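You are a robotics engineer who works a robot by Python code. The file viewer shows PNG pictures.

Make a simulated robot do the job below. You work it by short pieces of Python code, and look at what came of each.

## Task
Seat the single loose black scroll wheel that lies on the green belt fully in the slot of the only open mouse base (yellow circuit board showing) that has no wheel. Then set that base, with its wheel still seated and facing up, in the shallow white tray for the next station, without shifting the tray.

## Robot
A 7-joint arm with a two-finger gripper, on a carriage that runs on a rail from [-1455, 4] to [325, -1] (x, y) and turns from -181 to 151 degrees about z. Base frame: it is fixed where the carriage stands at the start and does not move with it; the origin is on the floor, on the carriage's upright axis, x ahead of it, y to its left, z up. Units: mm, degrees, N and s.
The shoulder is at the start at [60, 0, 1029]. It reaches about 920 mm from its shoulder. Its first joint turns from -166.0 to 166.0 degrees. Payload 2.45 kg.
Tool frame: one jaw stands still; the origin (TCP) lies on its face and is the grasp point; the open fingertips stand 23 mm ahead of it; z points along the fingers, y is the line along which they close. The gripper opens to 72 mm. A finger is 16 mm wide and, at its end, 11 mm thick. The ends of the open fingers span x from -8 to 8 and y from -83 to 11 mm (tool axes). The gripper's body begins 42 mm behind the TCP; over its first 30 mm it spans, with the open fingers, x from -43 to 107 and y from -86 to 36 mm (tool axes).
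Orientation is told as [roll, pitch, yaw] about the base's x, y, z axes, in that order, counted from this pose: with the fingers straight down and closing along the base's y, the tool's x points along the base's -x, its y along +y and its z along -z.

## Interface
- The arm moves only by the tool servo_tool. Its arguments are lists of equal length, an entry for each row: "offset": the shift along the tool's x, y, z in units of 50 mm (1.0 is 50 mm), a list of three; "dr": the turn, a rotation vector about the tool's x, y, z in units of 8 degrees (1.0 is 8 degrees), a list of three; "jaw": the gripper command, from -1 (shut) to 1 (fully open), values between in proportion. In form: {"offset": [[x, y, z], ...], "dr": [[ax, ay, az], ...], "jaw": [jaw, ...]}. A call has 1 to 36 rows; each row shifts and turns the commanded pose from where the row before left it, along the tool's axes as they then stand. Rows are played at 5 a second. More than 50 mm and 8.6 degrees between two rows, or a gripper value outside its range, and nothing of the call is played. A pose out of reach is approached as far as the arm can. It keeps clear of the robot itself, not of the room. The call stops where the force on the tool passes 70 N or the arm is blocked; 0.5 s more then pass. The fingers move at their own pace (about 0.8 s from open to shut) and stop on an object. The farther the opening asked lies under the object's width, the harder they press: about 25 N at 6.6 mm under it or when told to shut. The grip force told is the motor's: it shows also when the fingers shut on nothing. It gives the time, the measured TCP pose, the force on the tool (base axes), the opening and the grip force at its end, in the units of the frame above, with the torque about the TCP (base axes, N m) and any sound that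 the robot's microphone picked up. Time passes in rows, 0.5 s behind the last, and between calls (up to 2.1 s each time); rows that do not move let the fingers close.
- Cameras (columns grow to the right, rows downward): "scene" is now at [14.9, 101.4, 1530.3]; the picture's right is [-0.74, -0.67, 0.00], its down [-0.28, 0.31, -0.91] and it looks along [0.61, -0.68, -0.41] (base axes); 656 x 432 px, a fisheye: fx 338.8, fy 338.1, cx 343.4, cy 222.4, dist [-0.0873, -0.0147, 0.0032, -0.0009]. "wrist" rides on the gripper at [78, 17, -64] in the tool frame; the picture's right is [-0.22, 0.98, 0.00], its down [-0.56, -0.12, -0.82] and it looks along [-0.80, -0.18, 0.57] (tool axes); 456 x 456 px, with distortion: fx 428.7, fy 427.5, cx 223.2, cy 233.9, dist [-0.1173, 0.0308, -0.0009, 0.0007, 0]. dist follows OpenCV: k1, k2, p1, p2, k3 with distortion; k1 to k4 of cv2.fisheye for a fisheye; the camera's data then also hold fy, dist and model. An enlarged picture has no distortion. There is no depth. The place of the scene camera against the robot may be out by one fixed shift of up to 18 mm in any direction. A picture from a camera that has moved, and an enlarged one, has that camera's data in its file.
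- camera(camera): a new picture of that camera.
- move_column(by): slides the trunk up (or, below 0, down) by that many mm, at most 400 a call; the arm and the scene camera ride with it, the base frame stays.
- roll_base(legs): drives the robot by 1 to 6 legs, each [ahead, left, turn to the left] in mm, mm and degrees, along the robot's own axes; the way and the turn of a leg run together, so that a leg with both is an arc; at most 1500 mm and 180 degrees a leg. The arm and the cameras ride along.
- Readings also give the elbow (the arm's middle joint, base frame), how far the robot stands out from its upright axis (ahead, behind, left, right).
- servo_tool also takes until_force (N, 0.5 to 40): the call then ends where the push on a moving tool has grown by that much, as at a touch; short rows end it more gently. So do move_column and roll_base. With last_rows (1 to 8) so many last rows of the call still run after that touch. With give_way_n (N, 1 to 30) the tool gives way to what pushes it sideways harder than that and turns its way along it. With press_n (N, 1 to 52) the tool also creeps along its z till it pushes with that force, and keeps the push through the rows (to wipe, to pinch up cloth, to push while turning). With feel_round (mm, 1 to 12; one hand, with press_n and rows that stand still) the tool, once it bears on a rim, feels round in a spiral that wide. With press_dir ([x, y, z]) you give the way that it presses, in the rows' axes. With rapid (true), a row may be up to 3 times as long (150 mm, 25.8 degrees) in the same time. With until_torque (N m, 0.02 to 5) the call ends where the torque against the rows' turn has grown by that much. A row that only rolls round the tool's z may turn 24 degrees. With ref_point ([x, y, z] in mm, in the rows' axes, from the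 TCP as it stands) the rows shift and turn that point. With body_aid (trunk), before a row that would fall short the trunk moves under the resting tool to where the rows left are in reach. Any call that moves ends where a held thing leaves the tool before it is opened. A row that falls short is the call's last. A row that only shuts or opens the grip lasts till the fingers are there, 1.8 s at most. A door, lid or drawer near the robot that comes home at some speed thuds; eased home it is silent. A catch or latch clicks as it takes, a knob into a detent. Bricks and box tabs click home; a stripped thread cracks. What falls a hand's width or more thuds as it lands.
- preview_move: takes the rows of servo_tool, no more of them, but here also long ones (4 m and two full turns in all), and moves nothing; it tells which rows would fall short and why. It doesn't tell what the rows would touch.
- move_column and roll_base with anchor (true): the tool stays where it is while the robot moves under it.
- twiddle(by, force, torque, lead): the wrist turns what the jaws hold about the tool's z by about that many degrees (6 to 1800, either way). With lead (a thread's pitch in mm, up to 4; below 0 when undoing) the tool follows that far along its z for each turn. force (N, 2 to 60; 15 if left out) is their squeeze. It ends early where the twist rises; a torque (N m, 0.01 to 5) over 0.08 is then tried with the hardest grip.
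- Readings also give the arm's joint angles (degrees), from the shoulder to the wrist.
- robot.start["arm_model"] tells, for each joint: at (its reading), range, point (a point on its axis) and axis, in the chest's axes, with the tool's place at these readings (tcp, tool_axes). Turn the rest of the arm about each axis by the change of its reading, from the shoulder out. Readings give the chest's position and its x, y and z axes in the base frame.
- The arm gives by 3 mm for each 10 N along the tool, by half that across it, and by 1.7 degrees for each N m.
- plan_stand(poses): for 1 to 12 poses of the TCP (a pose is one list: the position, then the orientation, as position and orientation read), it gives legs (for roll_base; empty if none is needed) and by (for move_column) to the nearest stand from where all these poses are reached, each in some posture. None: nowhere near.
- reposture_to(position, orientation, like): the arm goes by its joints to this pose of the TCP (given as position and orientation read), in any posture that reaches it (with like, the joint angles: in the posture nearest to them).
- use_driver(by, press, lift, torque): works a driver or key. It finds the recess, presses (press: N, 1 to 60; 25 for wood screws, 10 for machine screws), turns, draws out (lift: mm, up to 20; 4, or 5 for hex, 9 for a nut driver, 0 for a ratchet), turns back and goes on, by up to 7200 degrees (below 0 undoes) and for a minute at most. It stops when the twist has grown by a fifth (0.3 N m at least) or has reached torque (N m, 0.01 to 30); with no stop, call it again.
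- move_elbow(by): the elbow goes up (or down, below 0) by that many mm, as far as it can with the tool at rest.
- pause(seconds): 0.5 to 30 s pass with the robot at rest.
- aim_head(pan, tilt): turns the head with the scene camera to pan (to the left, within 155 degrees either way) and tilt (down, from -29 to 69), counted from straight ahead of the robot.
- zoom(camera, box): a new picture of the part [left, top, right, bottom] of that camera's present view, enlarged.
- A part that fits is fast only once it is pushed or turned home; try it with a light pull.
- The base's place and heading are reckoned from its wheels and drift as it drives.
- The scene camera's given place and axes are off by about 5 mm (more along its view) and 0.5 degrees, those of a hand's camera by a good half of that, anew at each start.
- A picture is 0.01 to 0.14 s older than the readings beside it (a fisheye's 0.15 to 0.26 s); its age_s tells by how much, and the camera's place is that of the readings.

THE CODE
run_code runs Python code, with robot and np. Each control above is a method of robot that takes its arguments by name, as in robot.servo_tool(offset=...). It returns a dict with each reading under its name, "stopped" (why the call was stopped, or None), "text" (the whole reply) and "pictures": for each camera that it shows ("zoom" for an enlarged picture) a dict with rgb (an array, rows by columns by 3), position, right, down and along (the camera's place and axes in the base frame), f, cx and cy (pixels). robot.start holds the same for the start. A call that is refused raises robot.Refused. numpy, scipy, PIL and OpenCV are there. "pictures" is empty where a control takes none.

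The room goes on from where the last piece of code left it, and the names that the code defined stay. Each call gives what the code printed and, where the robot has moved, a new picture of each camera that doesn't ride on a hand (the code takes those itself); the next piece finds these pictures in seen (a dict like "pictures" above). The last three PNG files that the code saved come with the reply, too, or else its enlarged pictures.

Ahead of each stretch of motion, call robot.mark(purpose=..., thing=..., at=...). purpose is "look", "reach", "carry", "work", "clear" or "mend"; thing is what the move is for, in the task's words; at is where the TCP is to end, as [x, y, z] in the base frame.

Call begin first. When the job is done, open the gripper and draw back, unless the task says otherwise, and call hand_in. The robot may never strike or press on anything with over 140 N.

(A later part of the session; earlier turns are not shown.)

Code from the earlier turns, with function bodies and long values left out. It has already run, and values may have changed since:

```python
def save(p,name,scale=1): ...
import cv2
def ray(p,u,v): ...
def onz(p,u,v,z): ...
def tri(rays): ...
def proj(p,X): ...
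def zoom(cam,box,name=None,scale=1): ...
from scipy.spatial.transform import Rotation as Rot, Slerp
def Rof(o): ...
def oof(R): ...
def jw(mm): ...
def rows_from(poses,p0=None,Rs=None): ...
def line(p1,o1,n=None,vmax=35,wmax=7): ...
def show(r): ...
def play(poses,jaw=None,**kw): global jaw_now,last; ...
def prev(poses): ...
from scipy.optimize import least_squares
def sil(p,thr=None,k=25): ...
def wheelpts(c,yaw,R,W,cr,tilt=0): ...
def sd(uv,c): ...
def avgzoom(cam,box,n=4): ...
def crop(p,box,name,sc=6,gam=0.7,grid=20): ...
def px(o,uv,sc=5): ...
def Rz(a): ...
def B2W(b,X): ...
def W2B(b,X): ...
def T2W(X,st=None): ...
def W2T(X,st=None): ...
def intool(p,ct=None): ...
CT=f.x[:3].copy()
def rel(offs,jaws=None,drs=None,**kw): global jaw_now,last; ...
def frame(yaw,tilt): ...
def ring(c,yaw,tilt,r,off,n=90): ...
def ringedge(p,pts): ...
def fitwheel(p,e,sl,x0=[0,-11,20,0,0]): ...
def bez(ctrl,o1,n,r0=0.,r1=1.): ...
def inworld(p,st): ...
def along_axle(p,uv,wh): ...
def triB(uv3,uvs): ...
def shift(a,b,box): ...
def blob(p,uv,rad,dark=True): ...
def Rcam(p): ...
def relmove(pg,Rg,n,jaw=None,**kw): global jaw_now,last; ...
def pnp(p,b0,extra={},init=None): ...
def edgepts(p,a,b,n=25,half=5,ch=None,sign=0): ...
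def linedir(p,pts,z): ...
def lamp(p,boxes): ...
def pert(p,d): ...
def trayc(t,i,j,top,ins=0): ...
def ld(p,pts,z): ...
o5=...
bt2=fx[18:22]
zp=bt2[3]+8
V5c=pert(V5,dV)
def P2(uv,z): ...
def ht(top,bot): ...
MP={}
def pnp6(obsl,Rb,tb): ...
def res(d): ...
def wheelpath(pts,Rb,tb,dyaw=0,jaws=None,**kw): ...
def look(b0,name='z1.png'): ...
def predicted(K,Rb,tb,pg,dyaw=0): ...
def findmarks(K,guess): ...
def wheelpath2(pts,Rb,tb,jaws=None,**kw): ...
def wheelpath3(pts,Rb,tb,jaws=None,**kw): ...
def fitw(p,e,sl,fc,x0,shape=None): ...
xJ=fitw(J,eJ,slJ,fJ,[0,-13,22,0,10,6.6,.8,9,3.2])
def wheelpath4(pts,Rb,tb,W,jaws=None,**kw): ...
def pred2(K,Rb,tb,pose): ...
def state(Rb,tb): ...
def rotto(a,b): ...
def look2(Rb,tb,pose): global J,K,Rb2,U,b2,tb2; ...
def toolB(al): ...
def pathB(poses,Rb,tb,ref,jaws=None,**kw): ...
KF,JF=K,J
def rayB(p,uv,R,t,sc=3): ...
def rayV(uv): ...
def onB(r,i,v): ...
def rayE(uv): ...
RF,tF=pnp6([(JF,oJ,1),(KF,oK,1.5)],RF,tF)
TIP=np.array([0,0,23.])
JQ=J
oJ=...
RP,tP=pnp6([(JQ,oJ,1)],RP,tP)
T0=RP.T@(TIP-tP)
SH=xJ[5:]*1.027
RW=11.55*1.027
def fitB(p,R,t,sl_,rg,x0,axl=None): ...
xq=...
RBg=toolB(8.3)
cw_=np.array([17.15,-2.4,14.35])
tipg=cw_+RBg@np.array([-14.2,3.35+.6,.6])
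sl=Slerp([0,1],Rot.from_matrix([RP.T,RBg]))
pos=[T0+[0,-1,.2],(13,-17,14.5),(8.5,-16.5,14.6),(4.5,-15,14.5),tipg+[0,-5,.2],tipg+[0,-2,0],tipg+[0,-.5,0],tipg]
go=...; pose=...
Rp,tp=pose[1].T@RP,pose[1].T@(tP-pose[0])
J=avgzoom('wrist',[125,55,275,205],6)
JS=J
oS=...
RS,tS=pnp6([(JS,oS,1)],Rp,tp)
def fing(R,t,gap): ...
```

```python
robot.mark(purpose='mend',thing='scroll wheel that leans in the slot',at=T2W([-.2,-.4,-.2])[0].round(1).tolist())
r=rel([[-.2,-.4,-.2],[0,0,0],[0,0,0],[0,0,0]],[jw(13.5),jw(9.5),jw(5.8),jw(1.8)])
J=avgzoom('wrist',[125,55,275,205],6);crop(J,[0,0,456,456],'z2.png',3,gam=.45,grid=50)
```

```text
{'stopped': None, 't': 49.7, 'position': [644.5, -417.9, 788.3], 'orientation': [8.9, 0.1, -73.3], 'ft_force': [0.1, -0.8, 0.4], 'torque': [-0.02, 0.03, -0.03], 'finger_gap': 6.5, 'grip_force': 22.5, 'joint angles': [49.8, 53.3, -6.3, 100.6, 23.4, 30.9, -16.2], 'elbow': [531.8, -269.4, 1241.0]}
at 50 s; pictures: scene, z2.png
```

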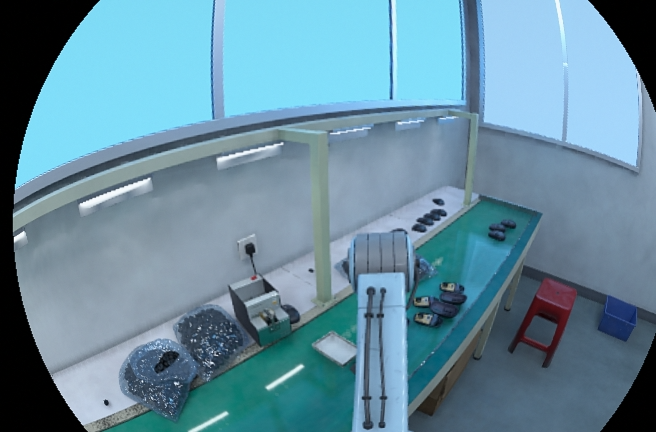

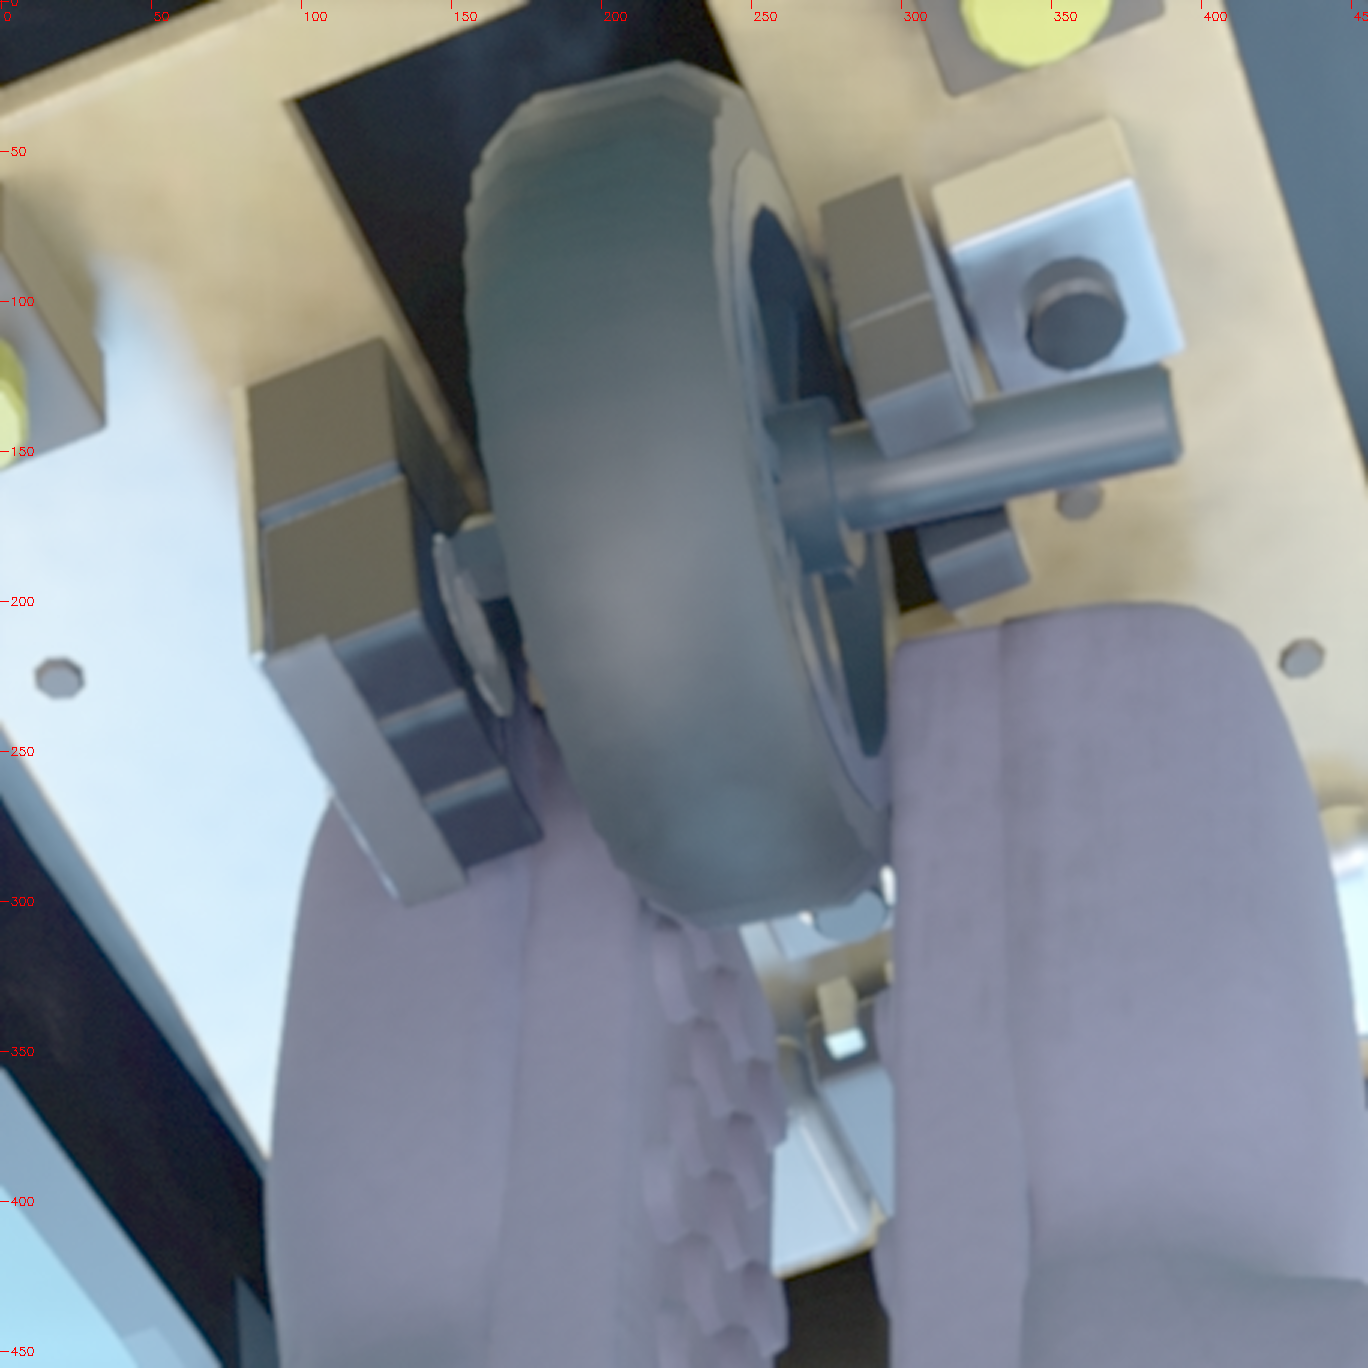

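```python
JG=J
MP['h5']=W2B(bt2,onz(V5c,*o5['h5'],zp))[0];MP['h6']=P2((432,1109),0)
oG={n:px((0,0),uv,3) for n,uv in dict(sfL=(281,102),h1=(59,678),h5=(1302,658),etf=(250,657),ebf=(232,392),sif=(419,609),sir=(545,838),ftfi=(865,401),ftfo=(952,371),fbf=(820,206),ftri=(950,612),ftro=(1031,580)).items()}
RG,tG=pnp6([(JG,oG,1)],RS,tS);fing(RG,tG,6.5)
SH=xJ[5:]*1.033;RW=11.55*1.033
xg=fitB(JG,RG,tG,[(530,97),(680,61),(748,93),(482,155),(466,215),(467,320),(480,440),(502,550),(565,755),(615,865),(705,924),(810,915),(878,866),(810,255)],[(751,151),(733,205),(738,320),(800,640),(838,760),(872,810)],[17,-2.4,14.3,90,-9],[(980,403),(1140,369),(880,531),(1160,466)])
print('hex',onB(rayB(JG,(455,570),RG,tG),0,17.15),'axle end',onB(rayB(JG,(1175,412),RG,tG),0,17.15),'hub',onB(rayB(JG,(840,482),RG,tG),0,17.15))
WT=RG@xg[:3]+tG;AX=RG@frame(xg[3],xg[4])[0];print(WT,AX)
print('base world',Rot.from_matrix(Rcam(JG)@RG).as_euler('xyz',degrees=True))
K=avgzoom('wrist',[60,0,380,320]);crop(K,[0,0,456,456],'z1.png',2,gam=.6,grid=50)
```

```text
6dof [ 0.15  2.71  0.39 -0.46 -0.44  5.93] 0.65 wheel in base [ 3.01  7.2  15.03] [ 0.996 -0.094 -0.005]
fixed [10.84 -4.93 13.91] moving [11.44  1.47 12.96] tilt [-8.33  0.3  -5.42]
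[17.16 -1.98 13.77 84.83 -7.17] 0.77 hex [17.81  5.18 12.86] fork [16.63 -7.85 14.51]
hex [17.15  5.39 12.53] axle end [ 17.15 -15.55  17.05] hub [17.15 -6.13 14.86]
[14.02870707 -3.49060215 22.58203355] [-0.00378445 -0.99966261 -0.01955748]
base world [ -0.72241063  -0.39416123 112.10247605]
at 50 s; pictures: z1.png
```

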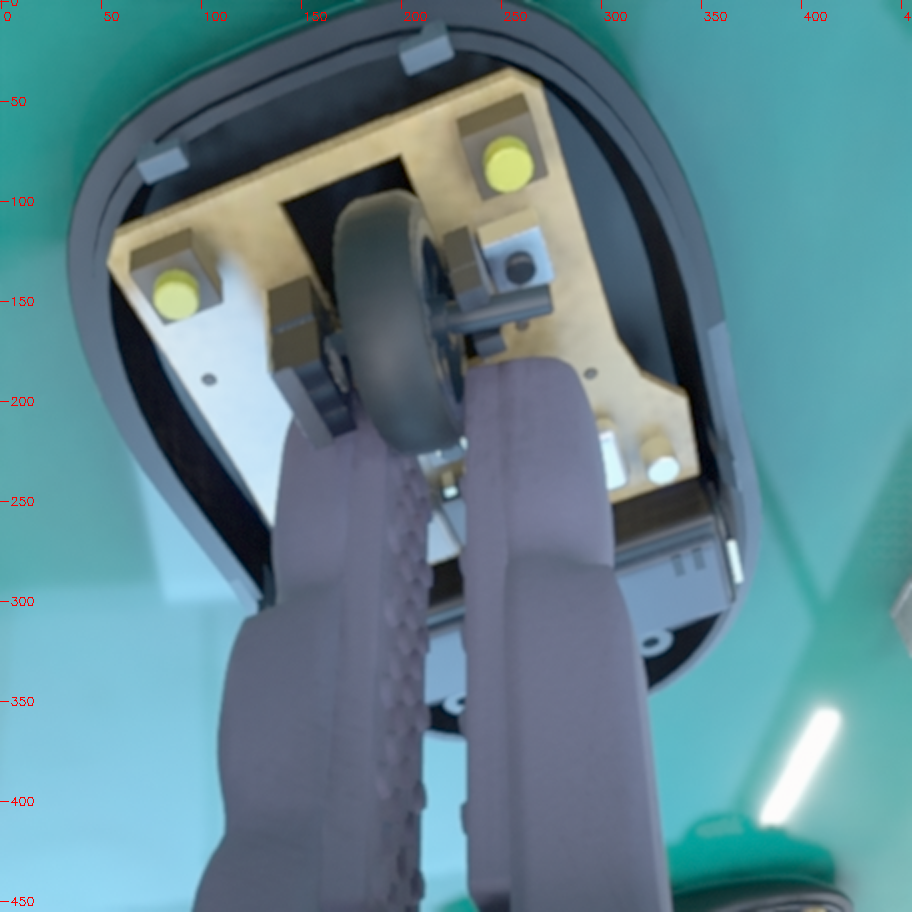

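```python
WT=CT+(WT-CT)*1.029/1.033;AX=np.array([0,-1.,-.005]);c,ax=state(RG,tG)
sl=Slerp([0,1],Rot.from_matrix([RG.T,Rz(-5.4)@toolB(-1)]))
c1_=np.array([17.2,-2.7,15.35])
P=[(c+(c1_-c)*a,Rz(yw)@sl(a).as_matrix()) for a,yw in ((.25,0),(.6,0),(.9,1),(1,3),(1,4.8),(1,5.4),(1,5.4))]
pose,go=pathB(P,RG,tG,WT)
robot.mark(purpose='mend',thing='scroll wheel that leans in the slot',at=T2W(pose[0])[0].round(1).tolist())
r=go();print(r.get('mean force'))
Rp,tp=pose[1].T@RG,pose[1].T@(tG-pose[0])
J=avgzoom('wrist',[125,55,275,205],6);crop(J,[0,0,456,456],'z2.png',3,gam=.45,grid=50)
E=avgzoom('wrist',[140,80,216,156],10);crop(E,[0,0,456,456],'z1.png',3,gam=.45,grid=50)
```

```text
centre [17.43 -2.06 14.13] axis [ 0.093  0.986 -0.14 ] hex tip [18.1   5.09 13.11] at fork [16.89 -7.85 14.95]
max step 1.5506684566316735 3.2664091702594162
every row is in reach
{'stopped': None, 't': 51.2, 'position': [651.3, -416.1, 790.5], 'orientation': [-0.2, 0.4, -68.1], 'ft_force': [-0.4, 0.4, 1.1], 'torque': [0.02, -0.02, 0.01], 'finger_gap': 6.5, 'grip_force': 24.1, 'joint angles': [40.4, 54.9, -15.2, 97.8, 15.2, 36.0, -11.9], 'elbow': [573.2, -236.1, 1230.6]}
None
at 51 s; pictures: scene, z2.png, z1.png
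```

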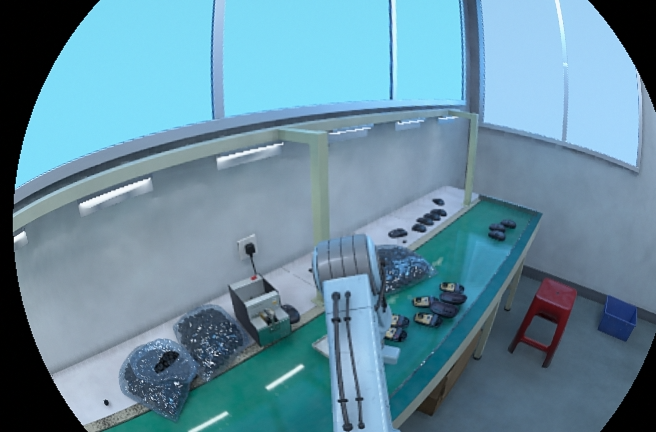

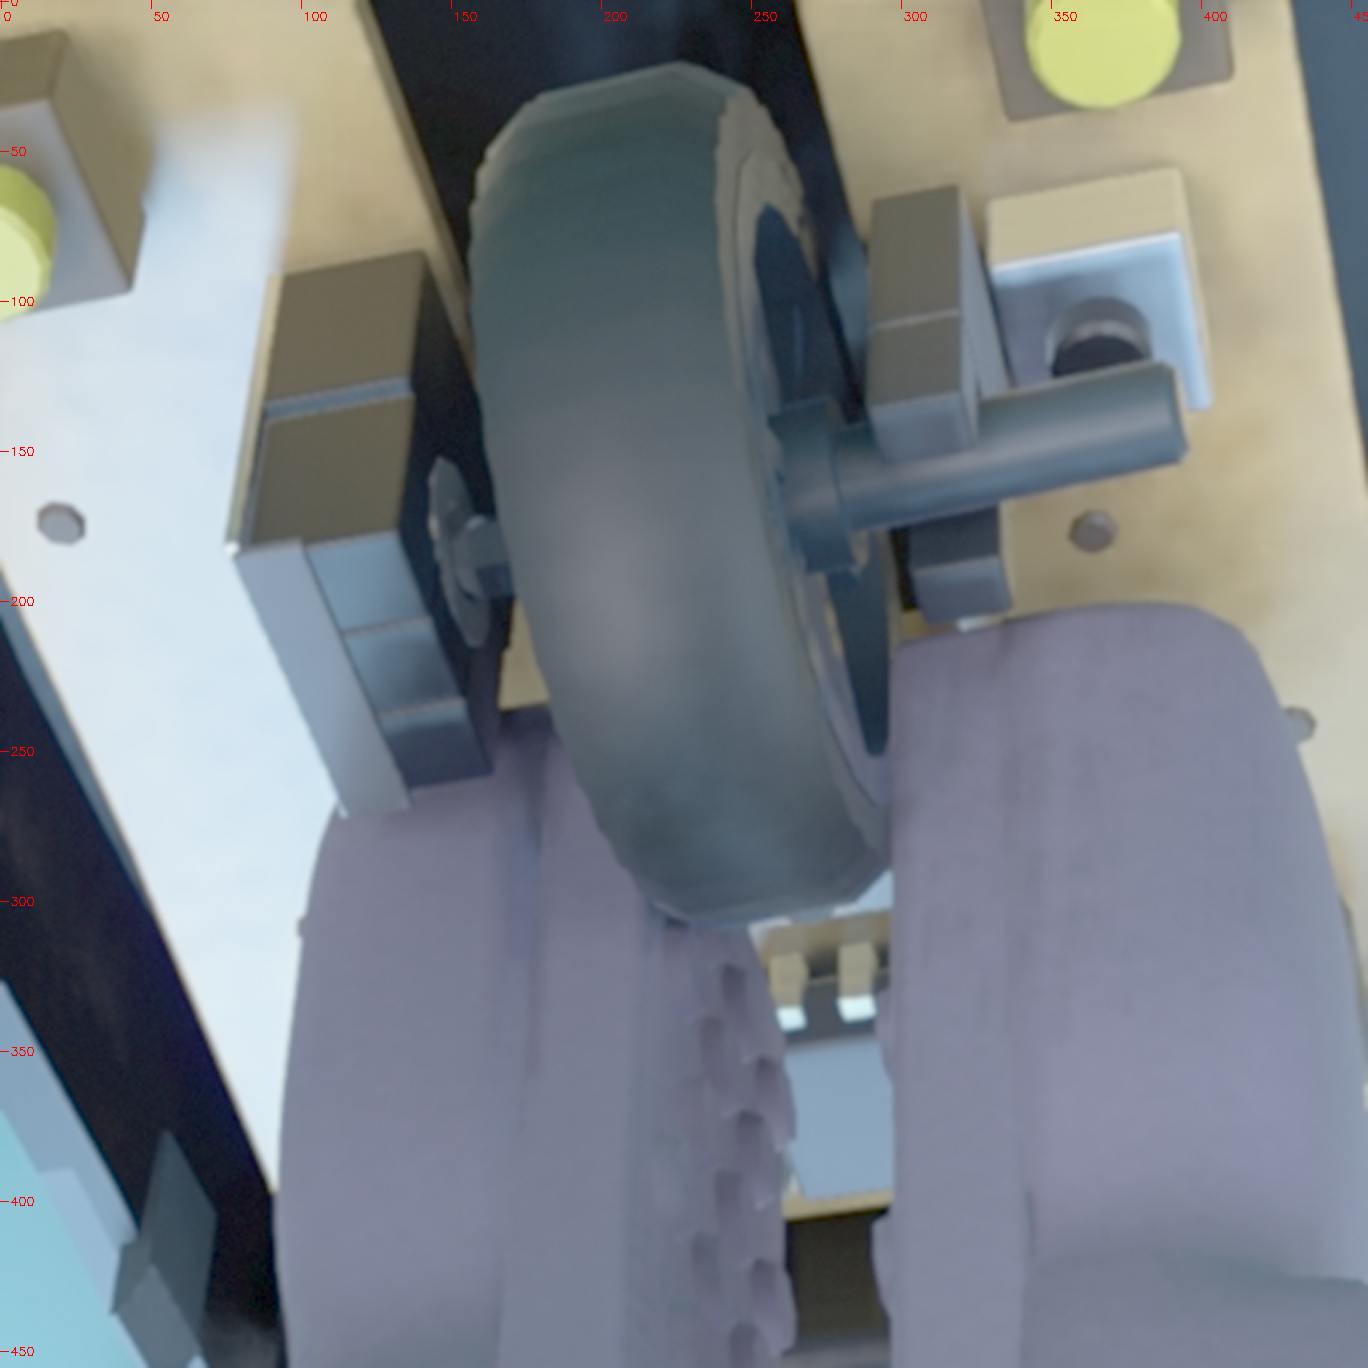

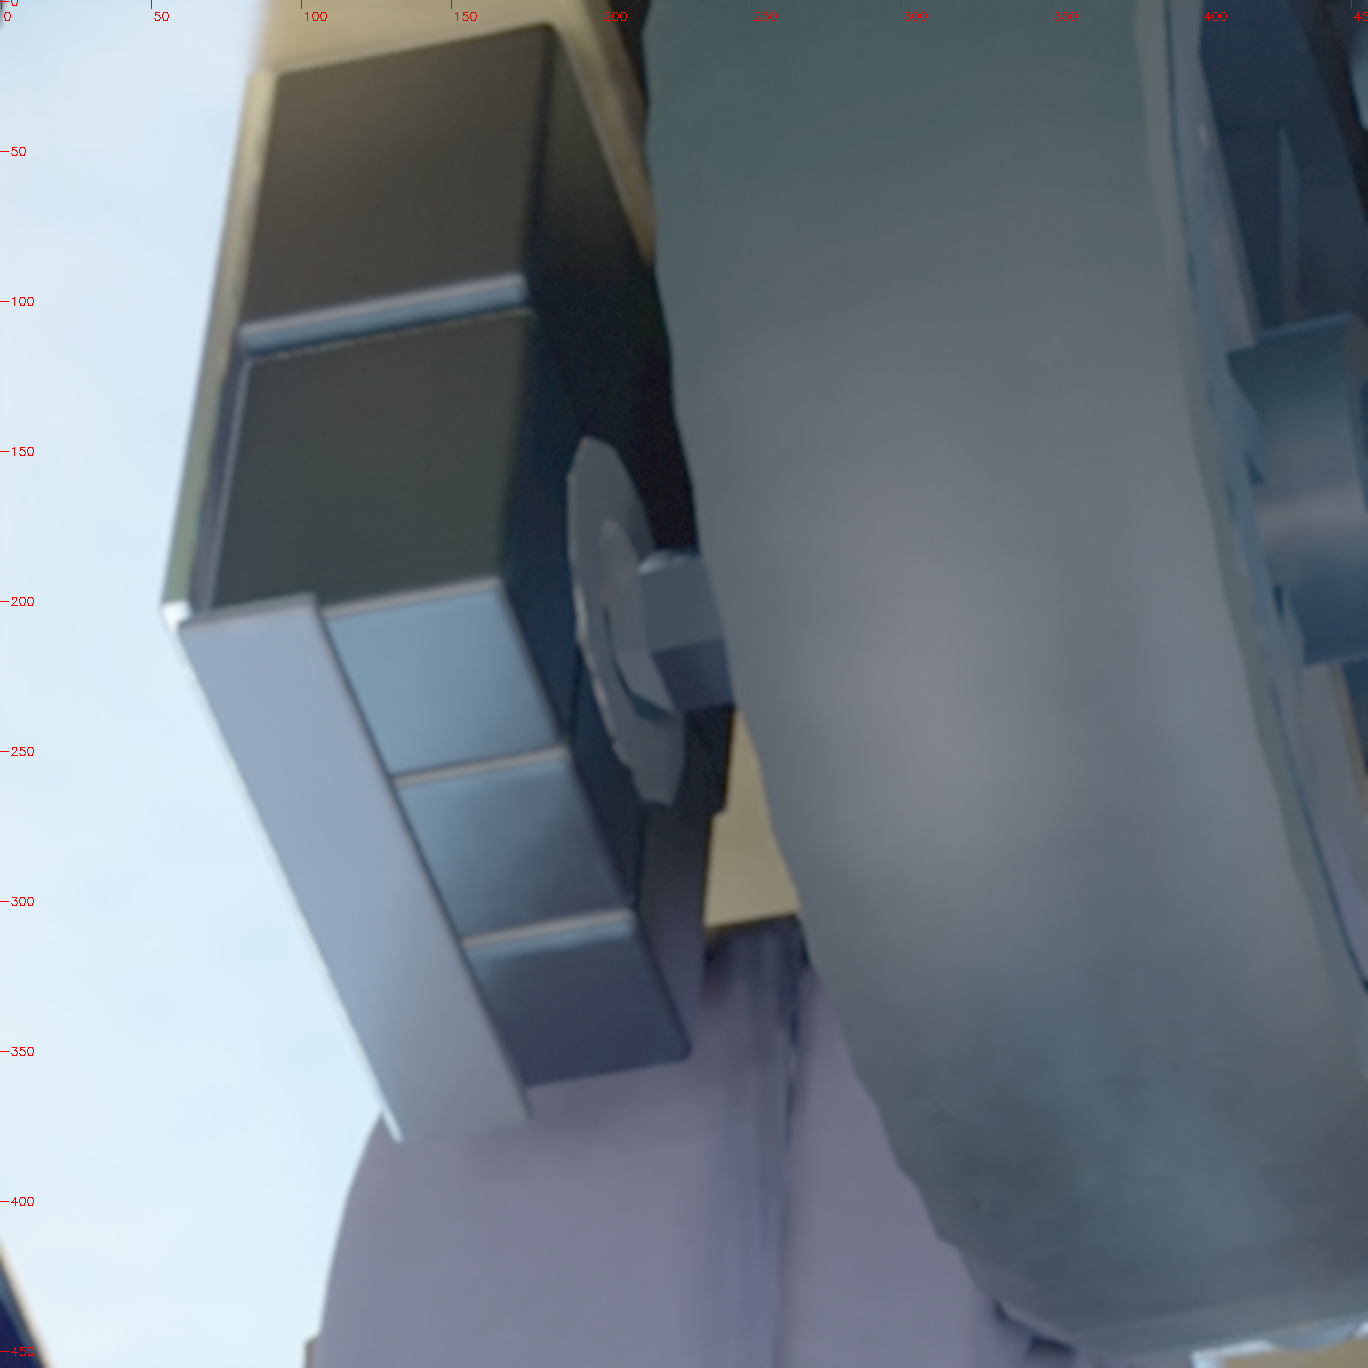

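```python
JL,EL=J,E
oL={n:px((0,0),uv,3) for n,uv in dict(h1=(61,523),h6=(1093,532),etf=(224,545),ebf=(266,275),sif=(399,529),sir=(494,773),ftfi=(869,405),ftfo=(960,391),fbf=(872,201),ftro=(1013,611),ysR=(1103,49)).items()}
RL,tL=pnp6([(JL,oL,1)],Rp,tp);fing(RL,tL,6.5);c,ax=state(RL,tL)
print('hex',onB(rayB(EL,(648,637),RL,tL),0,17.19),onB(rayB(EL,(668,632),RL,tL),0,17.19),'ring',onB(rayB(EL,(627,620),RL,tL),0,17.19),'axle end',onB(rayB(JL,(1179,411),RL,tL),0,17.19),'hub',onB(rayB(JL,(843,482),RL,tL),0,17.19))
print('base world',Rot.from_matrix(Rcam(JL)@RL).as_euler('xyz',degrees=True))
```

```text
6dof [-0.25  0.27  0.21  0.63 -0.03 -0.61] 0.82 wheel in base [17.53 -2.14 15.61] [1.    0.011 0.   ]
fixed [11.28 -5.61 14.83] moving [11.21  0.88 14.87] tilt [0.37 0.03 0.61]
centre [17.53 -2.14 15.61] axis [-0.011  0.999  0.01 ] hex tip [17.45  5.1  15.68] at fork [17.59 -7.85 15.55]
hex [17.19  4.61 15.8 ] [17.19  4.31 15.76] ring [17.19  4.97 15.33] axle end [ 17.19 -15.83  14.54] hub [17.19 -6.25 15.11]
base world [ -0.11988404  -0.32824686 111.32271898]
at 51 s; pictures: none, as the robot has not moved
```

```python
Rg=Rot.from_rotvec([-.35,0,-.7],degrees=True).as_matrix()@RL.T
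P=[(c+[.08,dy,-.04],Rg) for dy in (.3,1.0,1.8,2.6,3.3,3.3,3.3)]
pose,go=pathB(P,RL,tL,WT)
robot.mark(purpose='work',thing='scroll wheel into the encoder socket of the mouse base',at=T2W(pose[0])[0].round(1).tolist())
r=go();print(r['text'])
Rp,tp=pose[1].T@RL,pose[1].T@(tL-pose[0])
J=avgzoom('wrist',[125,55,275,205],6);crop(J,[0,0,456,456],'z2.png',3,gam=.45,grid=50)
E=avgzoom('wrist',[140,80,216,156],10);crop(E,[0,0,456,456],'z1.png',3,gam=.45,grid=50)
```

```text
max step 0.7985240437964758 0.7826226659994306
every row is in reach
{'stopped': None, 't': 52.7, 'position': [645.9, -417.7, 789.9], 'orientation': [-0.2, 0.4, -68.6], 'ft_force': [-0.1, 0.5, 0.2], 'torque': [-0.03, 0.01, 0.02], 'finger_gap': 6.5, 'grip_force': 24.5, 'joint angles': [40.7, 54.8, -15.3, 98.0, 15.4, 35.8, -11.9], 'elbow': [568.2, -236.7, 1234.0]}
t: 52.7
position: [645.9, -417.7, 789.9]
orientation: [-0.2, 0.4, -68.6]
ft_force: [-0.1, 0.5, 0.2]
mean force: [0.58, 0.2, 0.56]
torque: [-0.03, 0.01, 0.02]
finger_gap: 6.5
grip_force: 24.5
joint angles: [40.7, 54.8, -15.3, 98.0, 15.4, 35.8, -11.9]
elbow: [568.2, -236.7, 1234.0]
joints allow a turn about the tool's z of: [240.0, -220.0]
trunk travel left (down, up): [-512.0, 78.0]
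robot x, y, heading: [249.0, 0.9, -0.3]
stands out: [453.0, 1916.0, 218.0, 477.0]
chest position: [250.4, -0.4, 1029.3]
chest axes: [[1.0, -0.0015, 0.0], [0.0015, 1.0, 0.0], [0.0, 0.0, 1.0]]
head pan, tilt: [-48.0, 24.4]
at 53 s; pictures: scene, z2.png, z1.png
```

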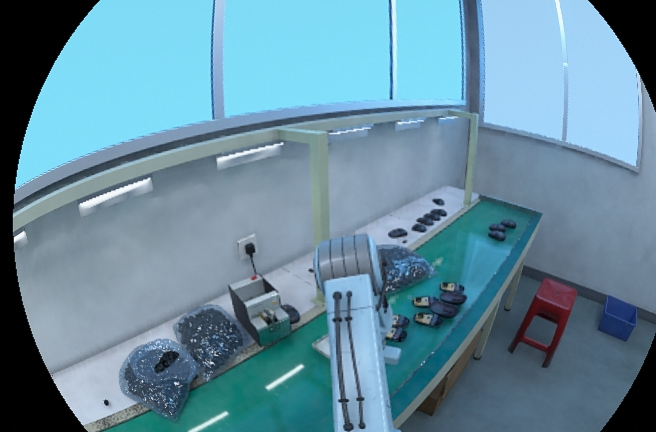

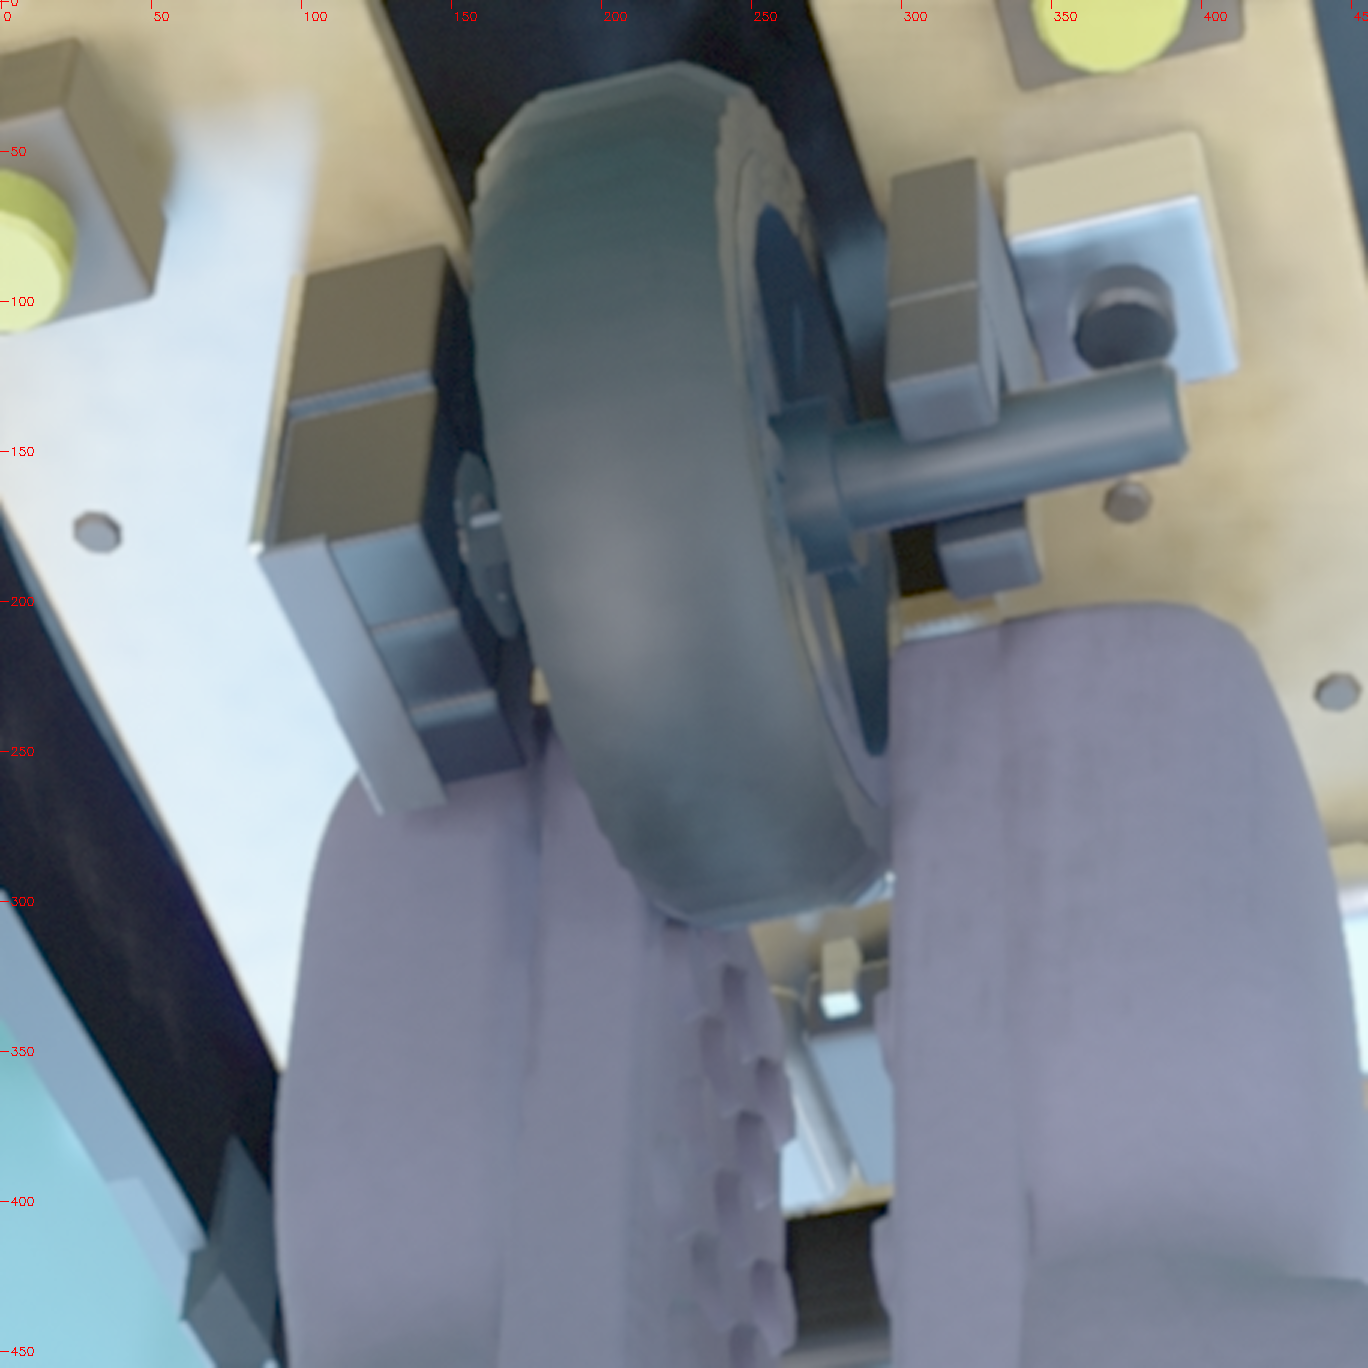

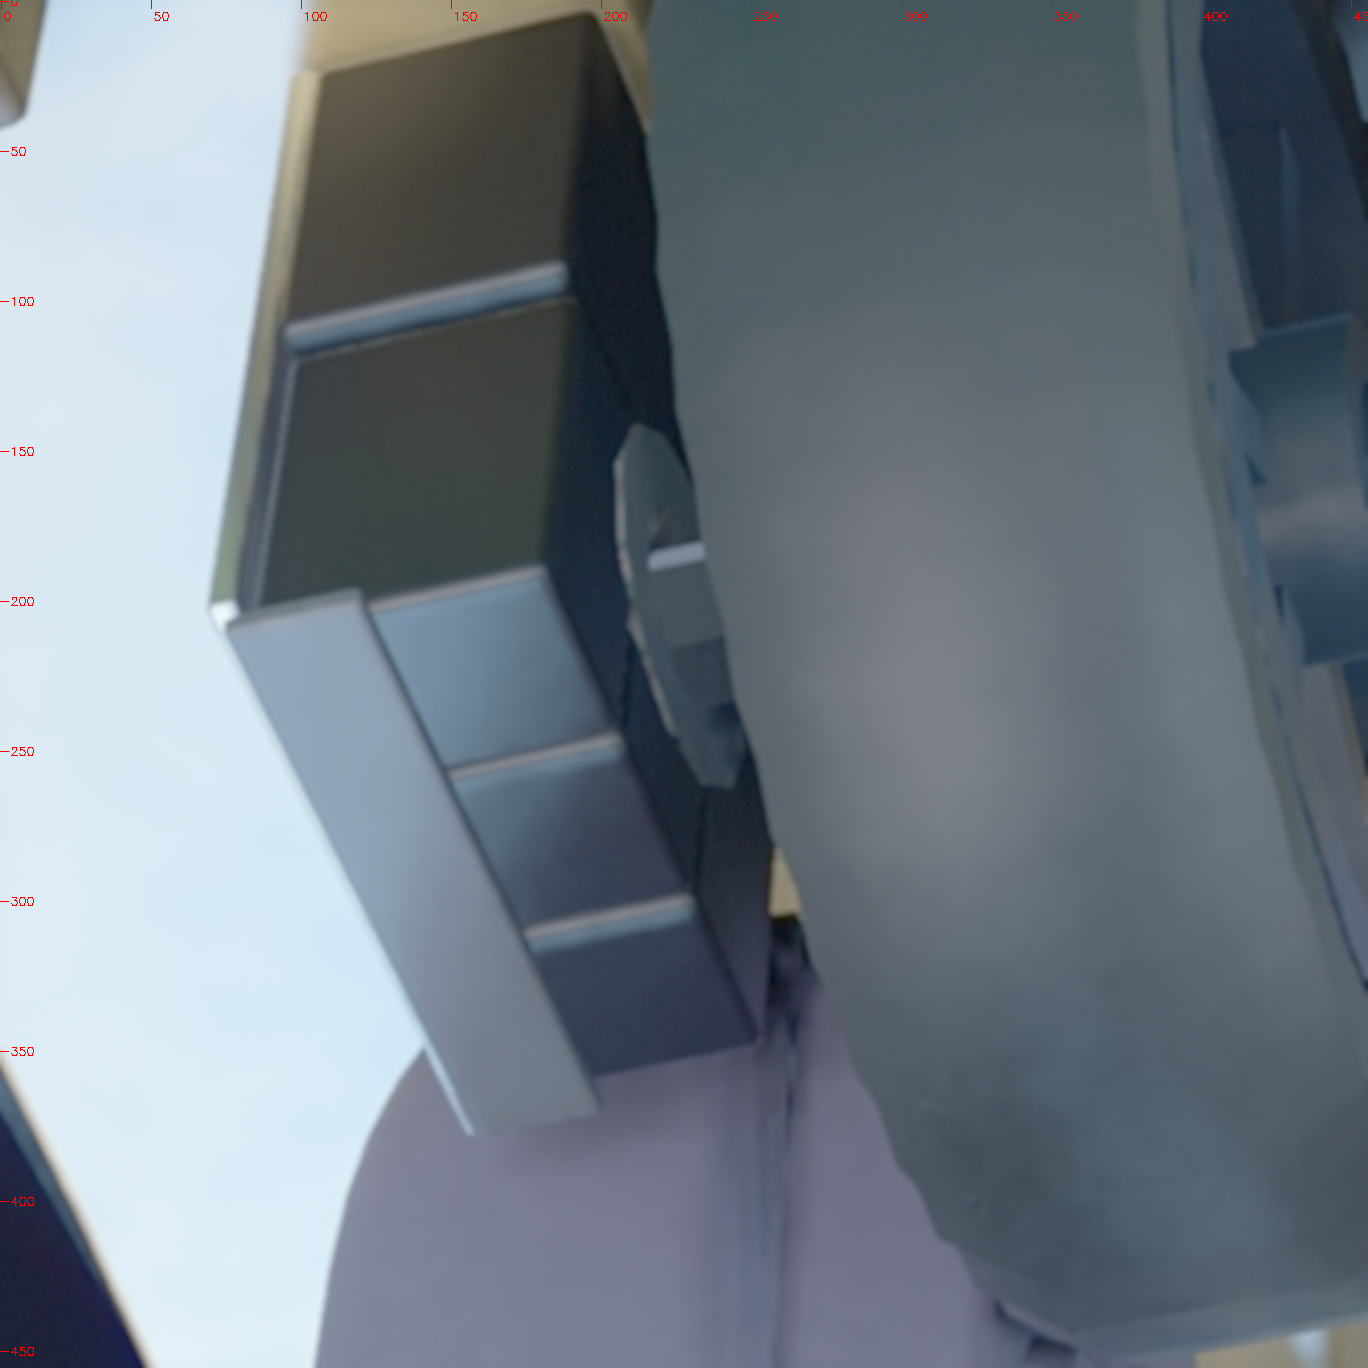

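```python
JM,EM=J,E
oM={n:px((0,0),uv,3) for n,uv in dict(h1=(98,532),h6=(1128,502),h5=(1338,692),etf=(248,546),ebf=(289,275),sif=(422,522),sir=(527,767),ftfi=(887,381),ftfo=(978,363),fbf=(891,177),ftro=(1043,581),ysR=(1110,13)).items()}
RM,tM=pnp6([(JM,oM,1)],Rp,tp);fing(RM,tM,6.5);c,ax=state(RM,tM)
print('hex',onB(rayB(EM,(648,637),RM,tM),0,17.19),'ring',onB(rayB(EM,(679,605),RM,tM),0,17.19),'axle end',onB(rayB(JM,(1179,411),RM,tM),0,17.19),'hub',onB(rayB(JM,(843,482),RM,tM),0,17.19))
print('base world',Rot.from_matrix(Rcam(JM)@RM).as_euler('xyz',degrees=True))
KM=avgzoom('wrist',[40,0,400,360],6);crop(KM,[0,0,456,456],'z1.png',3,gam=.6,grid=50)
```

```text
6dof [ 0.71 -1.45 -0.1  -0.56 -0.17  2.17] 0.78 wheel in base [17.08 -1.32 15.48] [ 1.    -0.04  -0.001]
fixed [10.66 -4.46 14.71] moving [10.91  2.02 14.75] tilt [ 0.57  0.22 -2.25]
centre [17.08 -1.32 15.48] axis [0.039 0.997 0.011] hex tip [17.37  5.91 15.56] at fork [16.82 -7.85 15.4 ]
hex [17.19  5.39 15.81] ring [17.19  4.95 15.25] axle end [ 17.19 -15.13  15.88] hub [17.19 -5.6  15.83]
base world [ -0.52903791  -0.5481775  113.78451697]
at 53 s; pictures: z1.png
```

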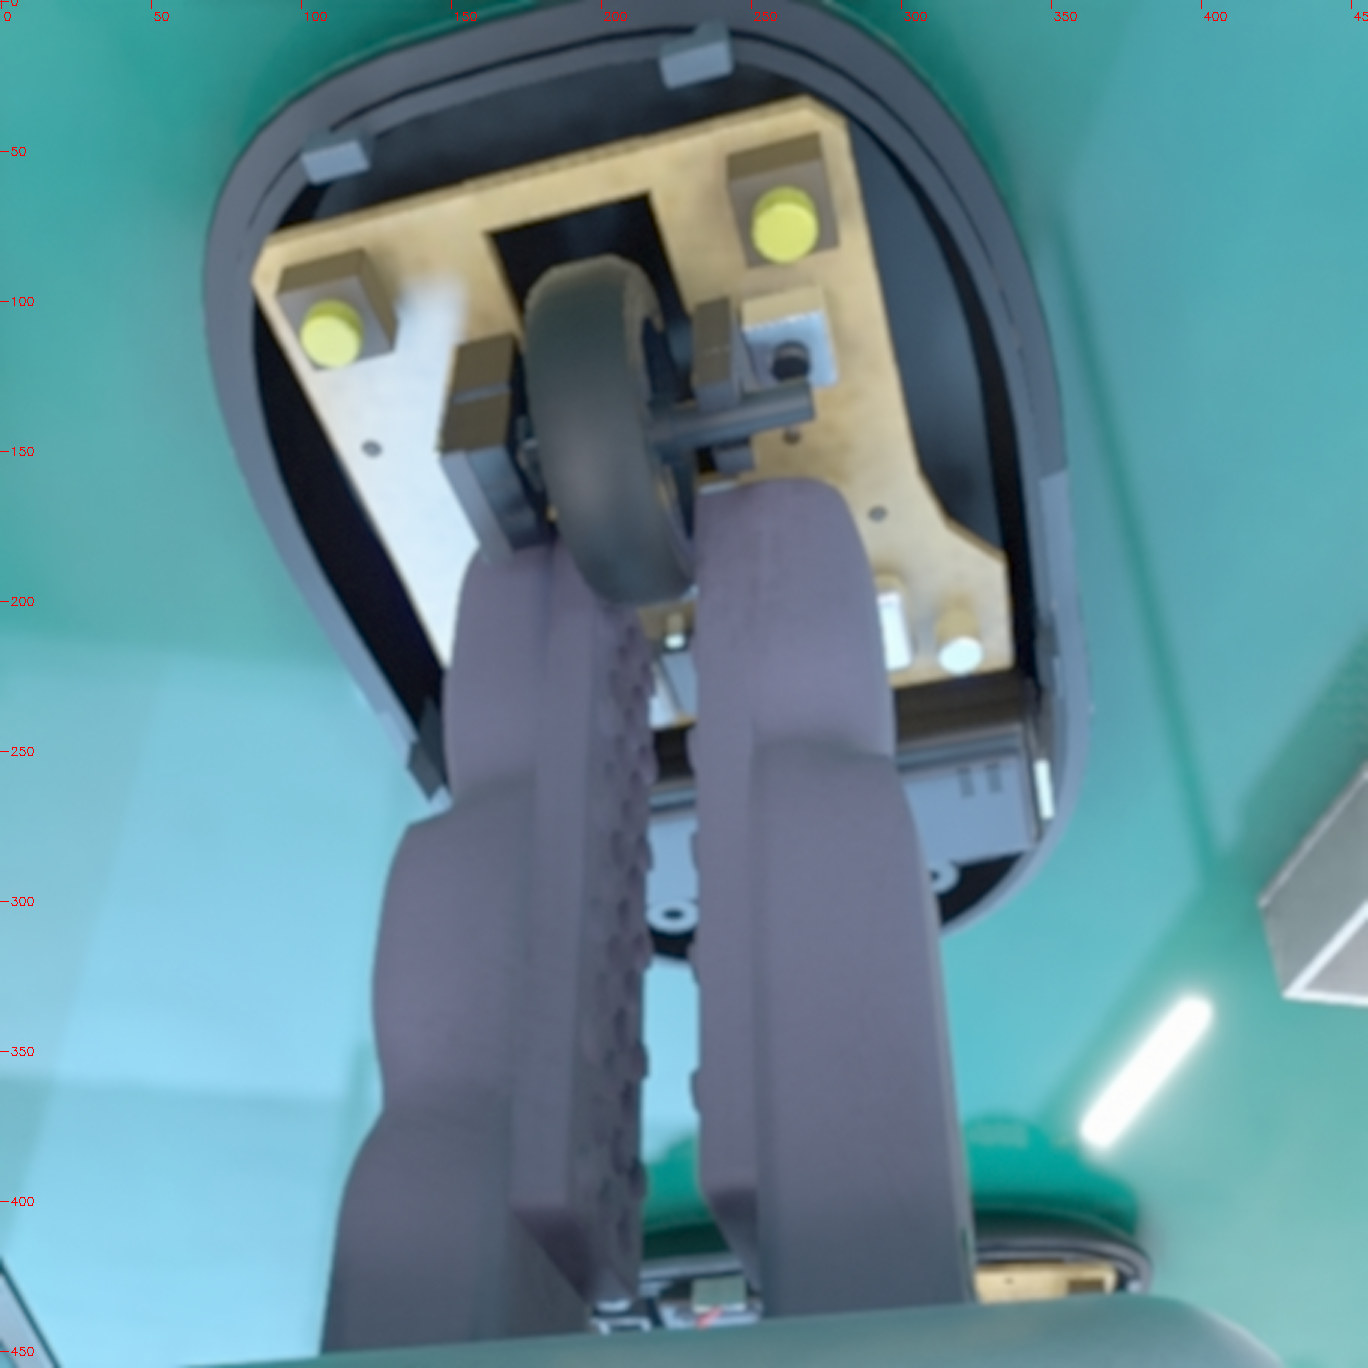

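```python
Rg=Rot.from_rotvec([-1.4,0,1.5],degrees=True).as_matrix()@RM.T
sl=Slerp([0,1],Rot.from_matrix([RM.T,Rg]))
P=[(c+[.3*a,dy,-.22*a],sl(a).as_matrix()) for a,dy in ((.6,0),(1,.1),(1,.6),(1,1.2),(1,1.2),(1,1.2))]
pose,go=pathB(P,RM,tM,WT)
robot.mark(purpose='work',thing='scroll wheel into the encoder socket of the mouse base',at=T2W(pose[0])[0].round(1).tolist())
r=go();print(r.get('mean force'))
def track(Ja,oa,Jb):
    A=cv2.cvtColor((255*(Ja['rgb']/255)**.5).astype(np.uint8),cv2.COLOR_RGB2GRAY);B=cv2.cvtColor((255*(Jb['rgb']/255)**.5).astype(np.uint8),cv2.COLOR_RGB2GRAY)
    p0=np.array(list(oa.values()),np.float32)[:,None]
    p1,st_,er=cv2.calcOpticalFlowPyrLK(A,B,p0,None,winSize=(21,21),maxLevel=2)
    p1,st_,er=cv2.calcOpticalFlowPyrLK(A,B,p0,p1,winSize=(15,15),maxLevel=0,flags=cv2.OPTFLOW_USE_INITIAL_FLOW)
    return {n:p1[i,0].astype(float) for i,n in enumerate(oa) if st_[i] and er[i]<9}
def look3():
    global J,E,RN,tN,c,ax
    J=avgzoom('wrist',[125,55,275,205],6);crop(J,[0,0,456,456],'z2.png',3,gam=.45,grid=50)
    E=avgzoom('wrist',[140,80,216,156],10);crop(E,[100,80,340,320],'z1.png',4,gam=.4,grid=50)
    o=track(JM,{n:v for n,v in oM.items() if n not in ('ysR','h5','sir')},J);print(list(o))
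    RN,tN=pnp6([(J,o,1)],RM,tM);fing(RN,tN,6.5);c,ax=state(RN,tN)
    print('hex',onB(rayB(E,(648,637),RN,tN),0,17.19),'axle end',onB(rayB(J,(1179,411),RN,tN),0,17.19),'hub',onB(rayB(J,(843,482),RN,tN),0,17.19))
look3()
```

```text
max step 0.5979171567393208 1.2310970717209968
every row is in reach
{'stopped': None, 't': 54.0, 'position': [644.4, -417.4, 789.2], 'orientation': [1.5, 0.6, -67.3], 'ft_force': [-0.7, -0.3, -0.2], 'torque': [-0.03, -0.02, 0.01], 'finger_gap': 6.5, 'grip_force': 24.7, 'joint angles': [42.8, 54.4, -13.1, 98.4, 15.9, 35.1, -14.1], 'elbow': [559.9, -245.9, 1238.0]}
[0.47, 0.32, 0.6]
['h1', 'h6', 'etf', 'ebf', 'sif', 'ftfi', 'ftfo', 'fbf', 'ftro']
6dof [-0.36 -0.68 -0.46  2.02  0.41 -0.71] 0.42 wheel in base [17.32 -1.26 15.2 ] [ 1.    -0.027  0.007]
fixed [10.95 -4.51 14.49] moving [11.12  1.98 14.31] tilt [-1.43 -0.27 -1.55]
centre [17.32 -1.26 15.2 ] axis [ 0.027  0.997 -0.024] hex tip [17.52  5.97 15.03] at fork [17.15 -7.85 15.36]
hex [17.19  5.52 15.09] axle end [ 17.19 -15.01  15.55] hub [17.19 -5.45 15.32]
at 54 s; pictures: scene, z2.png, z1.png
```

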